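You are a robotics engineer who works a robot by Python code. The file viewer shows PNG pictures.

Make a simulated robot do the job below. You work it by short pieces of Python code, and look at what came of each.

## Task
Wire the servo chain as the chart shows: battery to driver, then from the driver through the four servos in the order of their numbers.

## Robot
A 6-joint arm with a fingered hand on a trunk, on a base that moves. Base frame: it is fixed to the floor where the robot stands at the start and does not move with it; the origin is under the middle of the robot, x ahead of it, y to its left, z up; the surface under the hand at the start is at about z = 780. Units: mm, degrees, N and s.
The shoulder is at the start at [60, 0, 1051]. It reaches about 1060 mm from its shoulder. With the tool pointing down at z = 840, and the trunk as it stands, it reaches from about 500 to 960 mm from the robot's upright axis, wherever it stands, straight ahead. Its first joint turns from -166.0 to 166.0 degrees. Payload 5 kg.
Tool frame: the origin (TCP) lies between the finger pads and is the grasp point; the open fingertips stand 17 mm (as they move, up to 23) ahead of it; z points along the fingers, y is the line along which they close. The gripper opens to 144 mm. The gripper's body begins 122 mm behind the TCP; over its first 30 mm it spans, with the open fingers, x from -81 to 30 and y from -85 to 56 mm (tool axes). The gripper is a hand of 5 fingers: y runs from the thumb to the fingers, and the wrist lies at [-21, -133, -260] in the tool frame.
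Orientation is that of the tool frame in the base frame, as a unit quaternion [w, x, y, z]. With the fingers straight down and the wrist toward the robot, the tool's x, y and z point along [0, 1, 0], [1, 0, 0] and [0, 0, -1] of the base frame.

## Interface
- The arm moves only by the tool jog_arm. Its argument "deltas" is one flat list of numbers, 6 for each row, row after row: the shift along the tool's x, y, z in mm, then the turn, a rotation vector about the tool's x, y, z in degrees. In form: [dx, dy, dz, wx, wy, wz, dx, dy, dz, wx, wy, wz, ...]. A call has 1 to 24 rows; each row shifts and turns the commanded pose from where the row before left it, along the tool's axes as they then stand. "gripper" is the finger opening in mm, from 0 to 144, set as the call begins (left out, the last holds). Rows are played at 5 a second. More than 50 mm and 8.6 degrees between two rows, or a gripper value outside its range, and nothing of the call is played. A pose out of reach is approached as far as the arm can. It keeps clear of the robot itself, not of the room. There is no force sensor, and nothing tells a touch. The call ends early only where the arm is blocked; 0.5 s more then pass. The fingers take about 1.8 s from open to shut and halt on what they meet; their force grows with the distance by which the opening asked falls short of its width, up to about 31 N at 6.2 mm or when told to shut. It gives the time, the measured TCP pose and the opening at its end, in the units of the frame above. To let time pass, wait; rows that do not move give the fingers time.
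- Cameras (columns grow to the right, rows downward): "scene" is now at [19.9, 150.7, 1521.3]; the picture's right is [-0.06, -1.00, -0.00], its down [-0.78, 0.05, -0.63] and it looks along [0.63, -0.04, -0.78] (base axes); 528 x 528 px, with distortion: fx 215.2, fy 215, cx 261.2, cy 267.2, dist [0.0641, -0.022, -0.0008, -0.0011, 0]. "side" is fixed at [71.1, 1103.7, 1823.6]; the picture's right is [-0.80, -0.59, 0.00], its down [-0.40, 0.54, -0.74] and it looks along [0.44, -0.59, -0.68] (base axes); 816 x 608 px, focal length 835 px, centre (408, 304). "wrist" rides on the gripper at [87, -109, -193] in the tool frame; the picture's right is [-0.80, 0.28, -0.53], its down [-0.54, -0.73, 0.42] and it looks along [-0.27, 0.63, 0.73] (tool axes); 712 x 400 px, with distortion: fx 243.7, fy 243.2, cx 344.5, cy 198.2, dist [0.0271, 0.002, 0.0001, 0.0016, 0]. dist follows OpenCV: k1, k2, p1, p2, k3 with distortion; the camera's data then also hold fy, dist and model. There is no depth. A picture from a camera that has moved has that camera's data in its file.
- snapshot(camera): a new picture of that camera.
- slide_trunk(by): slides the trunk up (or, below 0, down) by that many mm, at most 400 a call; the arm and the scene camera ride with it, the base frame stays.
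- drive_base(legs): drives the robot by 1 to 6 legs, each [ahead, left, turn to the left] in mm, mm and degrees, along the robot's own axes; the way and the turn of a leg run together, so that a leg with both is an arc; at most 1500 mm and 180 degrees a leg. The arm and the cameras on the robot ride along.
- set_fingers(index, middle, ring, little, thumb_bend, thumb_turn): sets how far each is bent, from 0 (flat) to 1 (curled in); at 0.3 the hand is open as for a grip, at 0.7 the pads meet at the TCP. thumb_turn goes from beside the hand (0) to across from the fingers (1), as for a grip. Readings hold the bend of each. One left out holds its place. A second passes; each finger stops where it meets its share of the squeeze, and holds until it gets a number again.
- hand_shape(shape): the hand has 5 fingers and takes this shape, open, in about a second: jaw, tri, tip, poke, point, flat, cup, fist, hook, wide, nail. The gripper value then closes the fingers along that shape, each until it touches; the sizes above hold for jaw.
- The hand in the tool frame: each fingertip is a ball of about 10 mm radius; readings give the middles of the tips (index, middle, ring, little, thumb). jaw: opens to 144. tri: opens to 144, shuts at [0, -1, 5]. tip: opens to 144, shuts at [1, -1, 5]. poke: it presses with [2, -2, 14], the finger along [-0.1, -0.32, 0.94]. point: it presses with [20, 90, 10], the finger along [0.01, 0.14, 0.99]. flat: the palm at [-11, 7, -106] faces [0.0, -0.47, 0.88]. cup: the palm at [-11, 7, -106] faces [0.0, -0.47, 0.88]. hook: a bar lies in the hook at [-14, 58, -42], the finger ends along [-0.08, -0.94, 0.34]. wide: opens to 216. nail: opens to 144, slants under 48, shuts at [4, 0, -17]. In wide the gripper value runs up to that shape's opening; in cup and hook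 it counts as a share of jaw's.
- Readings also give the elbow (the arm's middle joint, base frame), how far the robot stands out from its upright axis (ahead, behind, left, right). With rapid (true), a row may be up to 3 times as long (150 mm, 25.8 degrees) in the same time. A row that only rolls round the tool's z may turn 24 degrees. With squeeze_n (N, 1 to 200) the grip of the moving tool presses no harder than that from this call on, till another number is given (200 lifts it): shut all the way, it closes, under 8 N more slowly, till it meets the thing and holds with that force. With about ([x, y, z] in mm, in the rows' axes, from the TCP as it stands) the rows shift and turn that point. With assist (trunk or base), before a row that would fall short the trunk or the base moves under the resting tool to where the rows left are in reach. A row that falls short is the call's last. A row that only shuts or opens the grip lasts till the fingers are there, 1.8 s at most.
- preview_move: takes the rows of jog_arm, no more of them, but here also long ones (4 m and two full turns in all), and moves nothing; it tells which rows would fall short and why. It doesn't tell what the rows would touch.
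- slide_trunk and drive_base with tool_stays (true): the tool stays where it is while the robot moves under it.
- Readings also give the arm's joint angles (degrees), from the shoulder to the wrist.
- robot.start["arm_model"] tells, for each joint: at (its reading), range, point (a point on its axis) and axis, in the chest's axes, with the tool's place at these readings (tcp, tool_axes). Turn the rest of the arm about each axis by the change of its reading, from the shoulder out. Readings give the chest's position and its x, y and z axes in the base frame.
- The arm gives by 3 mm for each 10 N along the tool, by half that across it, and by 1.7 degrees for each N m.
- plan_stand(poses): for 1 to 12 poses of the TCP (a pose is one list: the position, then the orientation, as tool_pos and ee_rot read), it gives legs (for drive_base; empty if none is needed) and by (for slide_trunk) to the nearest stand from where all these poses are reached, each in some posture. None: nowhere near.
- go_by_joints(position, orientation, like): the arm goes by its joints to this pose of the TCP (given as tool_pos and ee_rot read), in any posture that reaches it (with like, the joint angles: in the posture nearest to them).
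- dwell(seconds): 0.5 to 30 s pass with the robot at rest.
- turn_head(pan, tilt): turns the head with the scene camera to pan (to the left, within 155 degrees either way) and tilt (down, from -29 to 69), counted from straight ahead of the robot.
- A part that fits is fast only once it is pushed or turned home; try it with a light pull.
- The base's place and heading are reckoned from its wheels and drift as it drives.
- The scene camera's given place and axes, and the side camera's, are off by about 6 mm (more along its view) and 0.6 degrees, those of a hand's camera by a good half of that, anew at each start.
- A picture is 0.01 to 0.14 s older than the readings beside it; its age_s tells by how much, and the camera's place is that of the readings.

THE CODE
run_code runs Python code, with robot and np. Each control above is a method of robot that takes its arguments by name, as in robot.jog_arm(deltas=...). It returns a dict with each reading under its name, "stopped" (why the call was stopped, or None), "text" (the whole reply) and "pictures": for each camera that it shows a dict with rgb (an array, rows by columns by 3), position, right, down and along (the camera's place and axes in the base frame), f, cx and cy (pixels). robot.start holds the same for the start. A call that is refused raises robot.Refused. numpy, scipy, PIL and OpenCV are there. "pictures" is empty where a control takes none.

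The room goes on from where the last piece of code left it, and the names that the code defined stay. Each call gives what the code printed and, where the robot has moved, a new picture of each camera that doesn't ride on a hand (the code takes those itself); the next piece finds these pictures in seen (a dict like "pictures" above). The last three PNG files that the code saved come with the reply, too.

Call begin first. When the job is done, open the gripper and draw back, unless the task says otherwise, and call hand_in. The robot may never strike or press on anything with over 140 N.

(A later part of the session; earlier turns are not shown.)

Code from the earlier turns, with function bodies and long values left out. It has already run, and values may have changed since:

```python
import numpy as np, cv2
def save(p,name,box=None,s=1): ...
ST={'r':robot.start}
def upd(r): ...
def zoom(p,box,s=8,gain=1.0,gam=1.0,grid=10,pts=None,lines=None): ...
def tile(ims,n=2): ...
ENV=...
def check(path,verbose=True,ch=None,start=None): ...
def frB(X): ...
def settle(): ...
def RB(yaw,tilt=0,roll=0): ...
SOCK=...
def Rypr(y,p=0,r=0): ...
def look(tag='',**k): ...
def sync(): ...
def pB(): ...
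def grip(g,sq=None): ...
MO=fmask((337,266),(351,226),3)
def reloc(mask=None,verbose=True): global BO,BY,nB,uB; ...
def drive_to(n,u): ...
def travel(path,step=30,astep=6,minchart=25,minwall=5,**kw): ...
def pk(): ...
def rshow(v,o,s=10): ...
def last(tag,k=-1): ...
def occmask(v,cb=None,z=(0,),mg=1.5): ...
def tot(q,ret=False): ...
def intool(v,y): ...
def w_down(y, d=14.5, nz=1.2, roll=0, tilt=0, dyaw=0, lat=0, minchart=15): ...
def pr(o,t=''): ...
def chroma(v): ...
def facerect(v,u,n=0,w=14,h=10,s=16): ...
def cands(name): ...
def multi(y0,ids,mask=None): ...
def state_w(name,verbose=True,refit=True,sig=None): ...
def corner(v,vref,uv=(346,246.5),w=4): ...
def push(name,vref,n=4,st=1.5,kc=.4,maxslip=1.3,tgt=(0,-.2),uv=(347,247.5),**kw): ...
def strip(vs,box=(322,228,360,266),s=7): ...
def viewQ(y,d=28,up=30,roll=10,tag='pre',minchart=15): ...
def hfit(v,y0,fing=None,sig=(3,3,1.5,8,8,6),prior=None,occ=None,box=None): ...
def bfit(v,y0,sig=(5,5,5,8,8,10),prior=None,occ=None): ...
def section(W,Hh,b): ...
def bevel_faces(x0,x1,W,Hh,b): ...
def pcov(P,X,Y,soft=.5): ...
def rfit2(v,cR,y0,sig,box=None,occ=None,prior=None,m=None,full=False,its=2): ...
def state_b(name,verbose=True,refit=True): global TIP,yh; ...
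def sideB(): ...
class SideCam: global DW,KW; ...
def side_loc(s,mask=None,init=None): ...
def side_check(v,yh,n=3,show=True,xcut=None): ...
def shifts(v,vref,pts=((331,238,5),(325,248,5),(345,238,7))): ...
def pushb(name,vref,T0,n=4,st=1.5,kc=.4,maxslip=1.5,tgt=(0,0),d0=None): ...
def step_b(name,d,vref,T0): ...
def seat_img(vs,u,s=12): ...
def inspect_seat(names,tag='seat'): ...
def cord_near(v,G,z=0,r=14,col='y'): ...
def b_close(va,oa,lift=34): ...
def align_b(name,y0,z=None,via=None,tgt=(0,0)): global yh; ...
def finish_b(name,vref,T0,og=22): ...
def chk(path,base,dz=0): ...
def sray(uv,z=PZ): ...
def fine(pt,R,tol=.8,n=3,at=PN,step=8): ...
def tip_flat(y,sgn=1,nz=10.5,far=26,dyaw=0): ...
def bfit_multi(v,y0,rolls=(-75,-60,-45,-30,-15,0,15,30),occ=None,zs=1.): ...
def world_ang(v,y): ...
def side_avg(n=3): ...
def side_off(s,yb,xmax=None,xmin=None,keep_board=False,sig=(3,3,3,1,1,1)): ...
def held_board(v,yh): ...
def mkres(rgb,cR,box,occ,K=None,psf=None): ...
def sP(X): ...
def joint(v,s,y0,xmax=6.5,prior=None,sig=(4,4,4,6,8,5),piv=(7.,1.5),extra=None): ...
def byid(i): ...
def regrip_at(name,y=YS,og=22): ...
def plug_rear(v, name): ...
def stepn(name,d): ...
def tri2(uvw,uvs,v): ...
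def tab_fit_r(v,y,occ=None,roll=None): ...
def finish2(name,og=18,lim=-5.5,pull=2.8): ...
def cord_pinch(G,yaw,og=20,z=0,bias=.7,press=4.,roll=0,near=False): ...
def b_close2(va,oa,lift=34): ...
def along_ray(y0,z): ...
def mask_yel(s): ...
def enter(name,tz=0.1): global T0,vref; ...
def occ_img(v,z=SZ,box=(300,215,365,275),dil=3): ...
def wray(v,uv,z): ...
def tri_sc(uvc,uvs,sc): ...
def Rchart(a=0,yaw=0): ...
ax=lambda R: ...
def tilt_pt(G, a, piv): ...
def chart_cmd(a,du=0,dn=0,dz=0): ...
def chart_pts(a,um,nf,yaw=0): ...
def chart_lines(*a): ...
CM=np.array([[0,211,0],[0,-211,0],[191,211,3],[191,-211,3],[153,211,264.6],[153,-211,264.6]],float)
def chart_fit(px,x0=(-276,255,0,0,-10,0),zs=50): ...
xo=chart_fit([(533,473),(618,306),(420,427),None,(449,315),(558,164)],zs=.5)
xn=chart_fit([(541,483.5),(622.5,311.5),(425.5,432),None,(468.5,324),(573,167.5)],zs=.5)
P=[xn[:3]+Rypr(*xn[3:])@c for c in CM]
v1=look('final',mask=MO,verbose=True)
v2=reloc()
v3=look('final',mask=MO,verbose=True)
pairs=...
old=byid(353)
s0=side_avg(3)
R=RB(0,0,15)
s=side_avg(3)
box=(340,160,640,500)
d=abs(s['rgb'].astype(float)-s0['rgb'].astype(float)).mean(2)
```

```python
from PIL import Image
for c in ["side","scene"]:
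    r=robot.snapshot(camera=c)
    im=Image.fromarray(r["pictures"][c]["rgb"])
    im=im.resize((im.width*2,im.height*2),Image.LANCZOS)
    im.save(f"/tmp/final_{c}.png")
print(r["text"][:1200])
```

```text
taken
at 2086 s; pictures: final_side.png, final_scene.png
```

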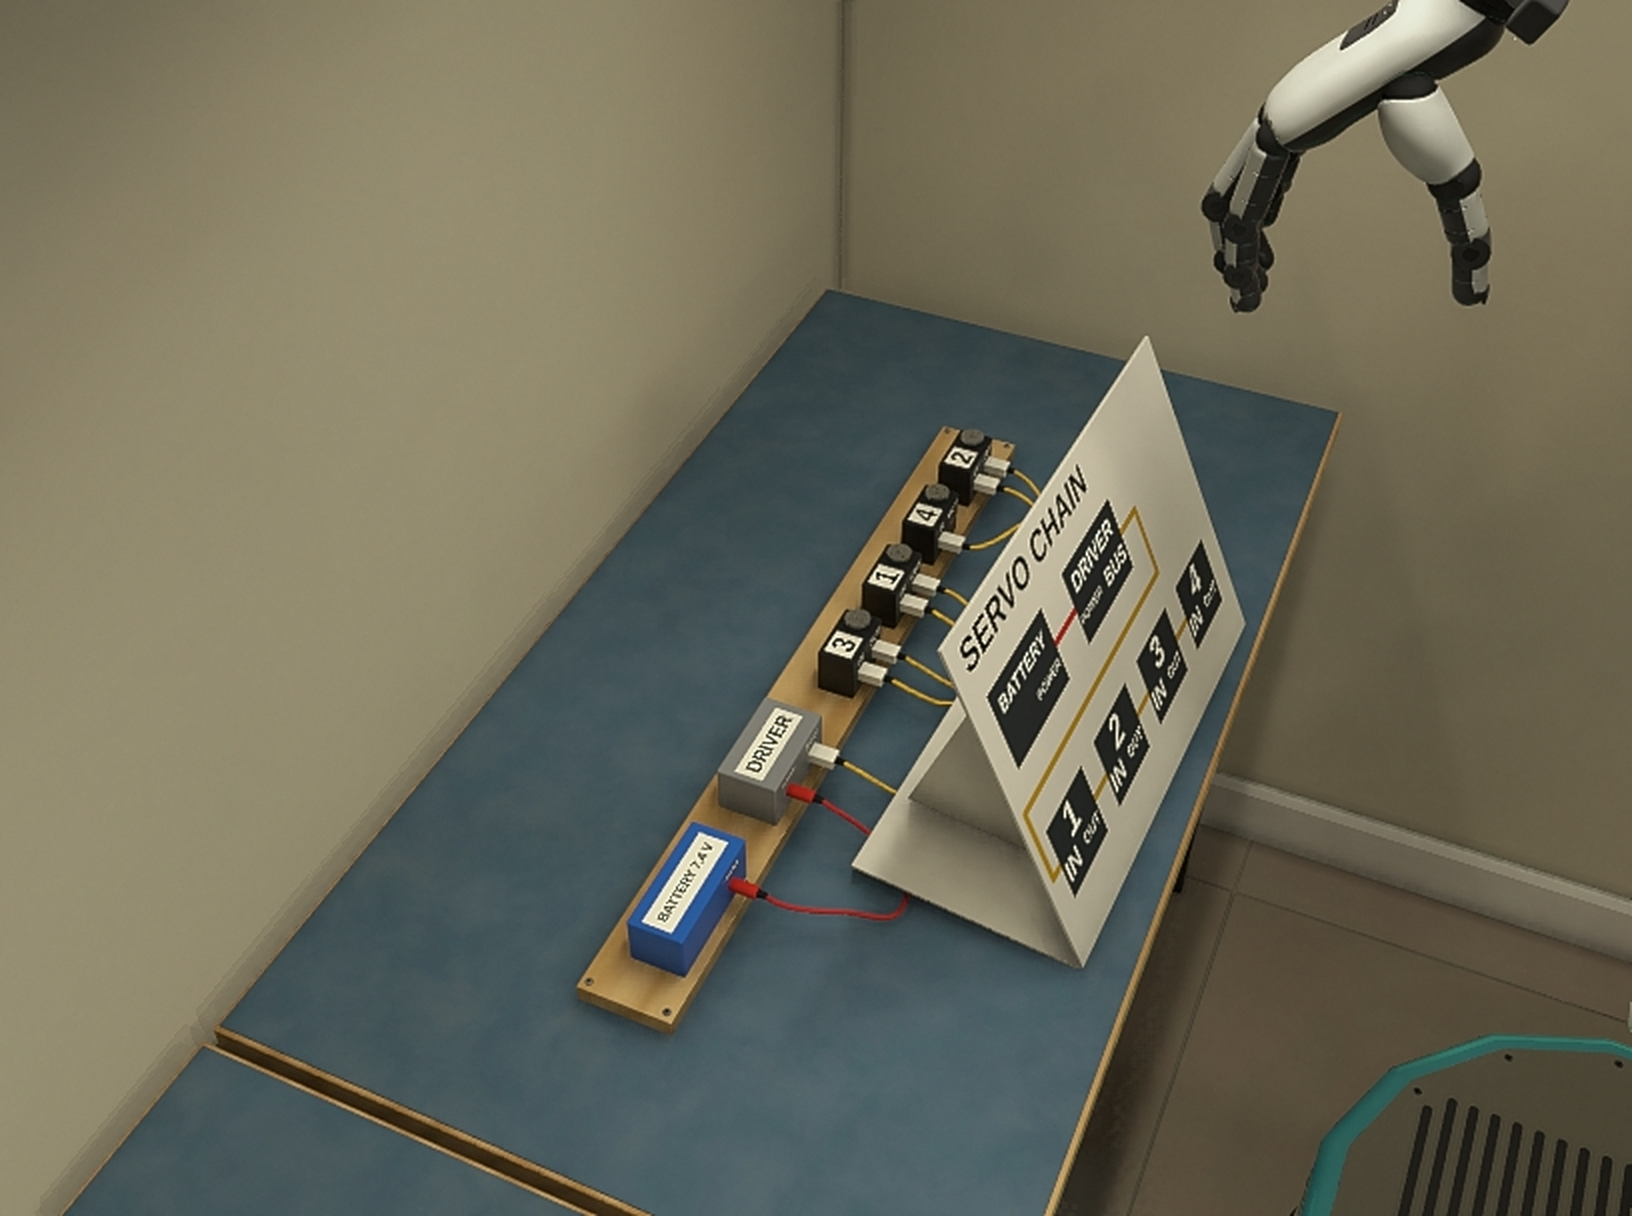

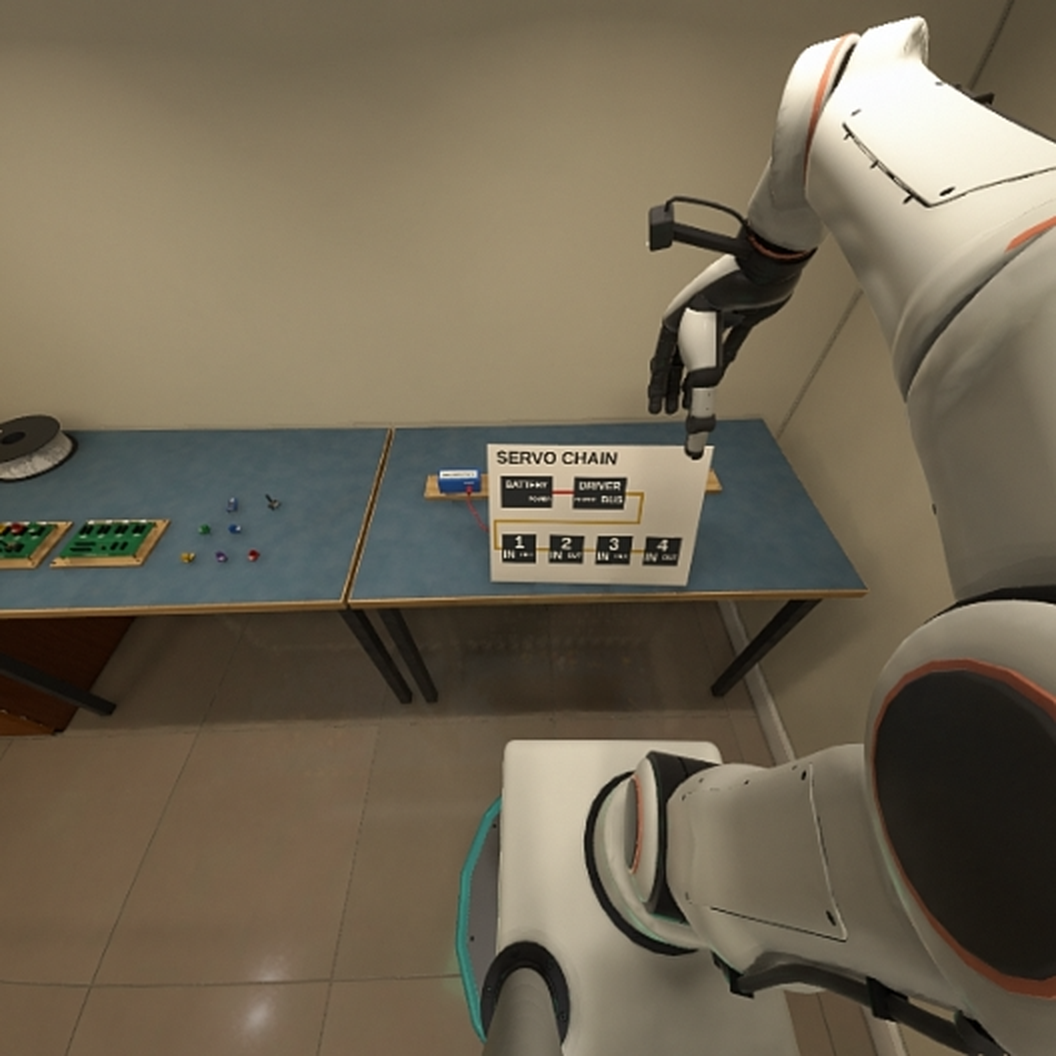

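Request:
hand_in()

```text
Handed in.
```

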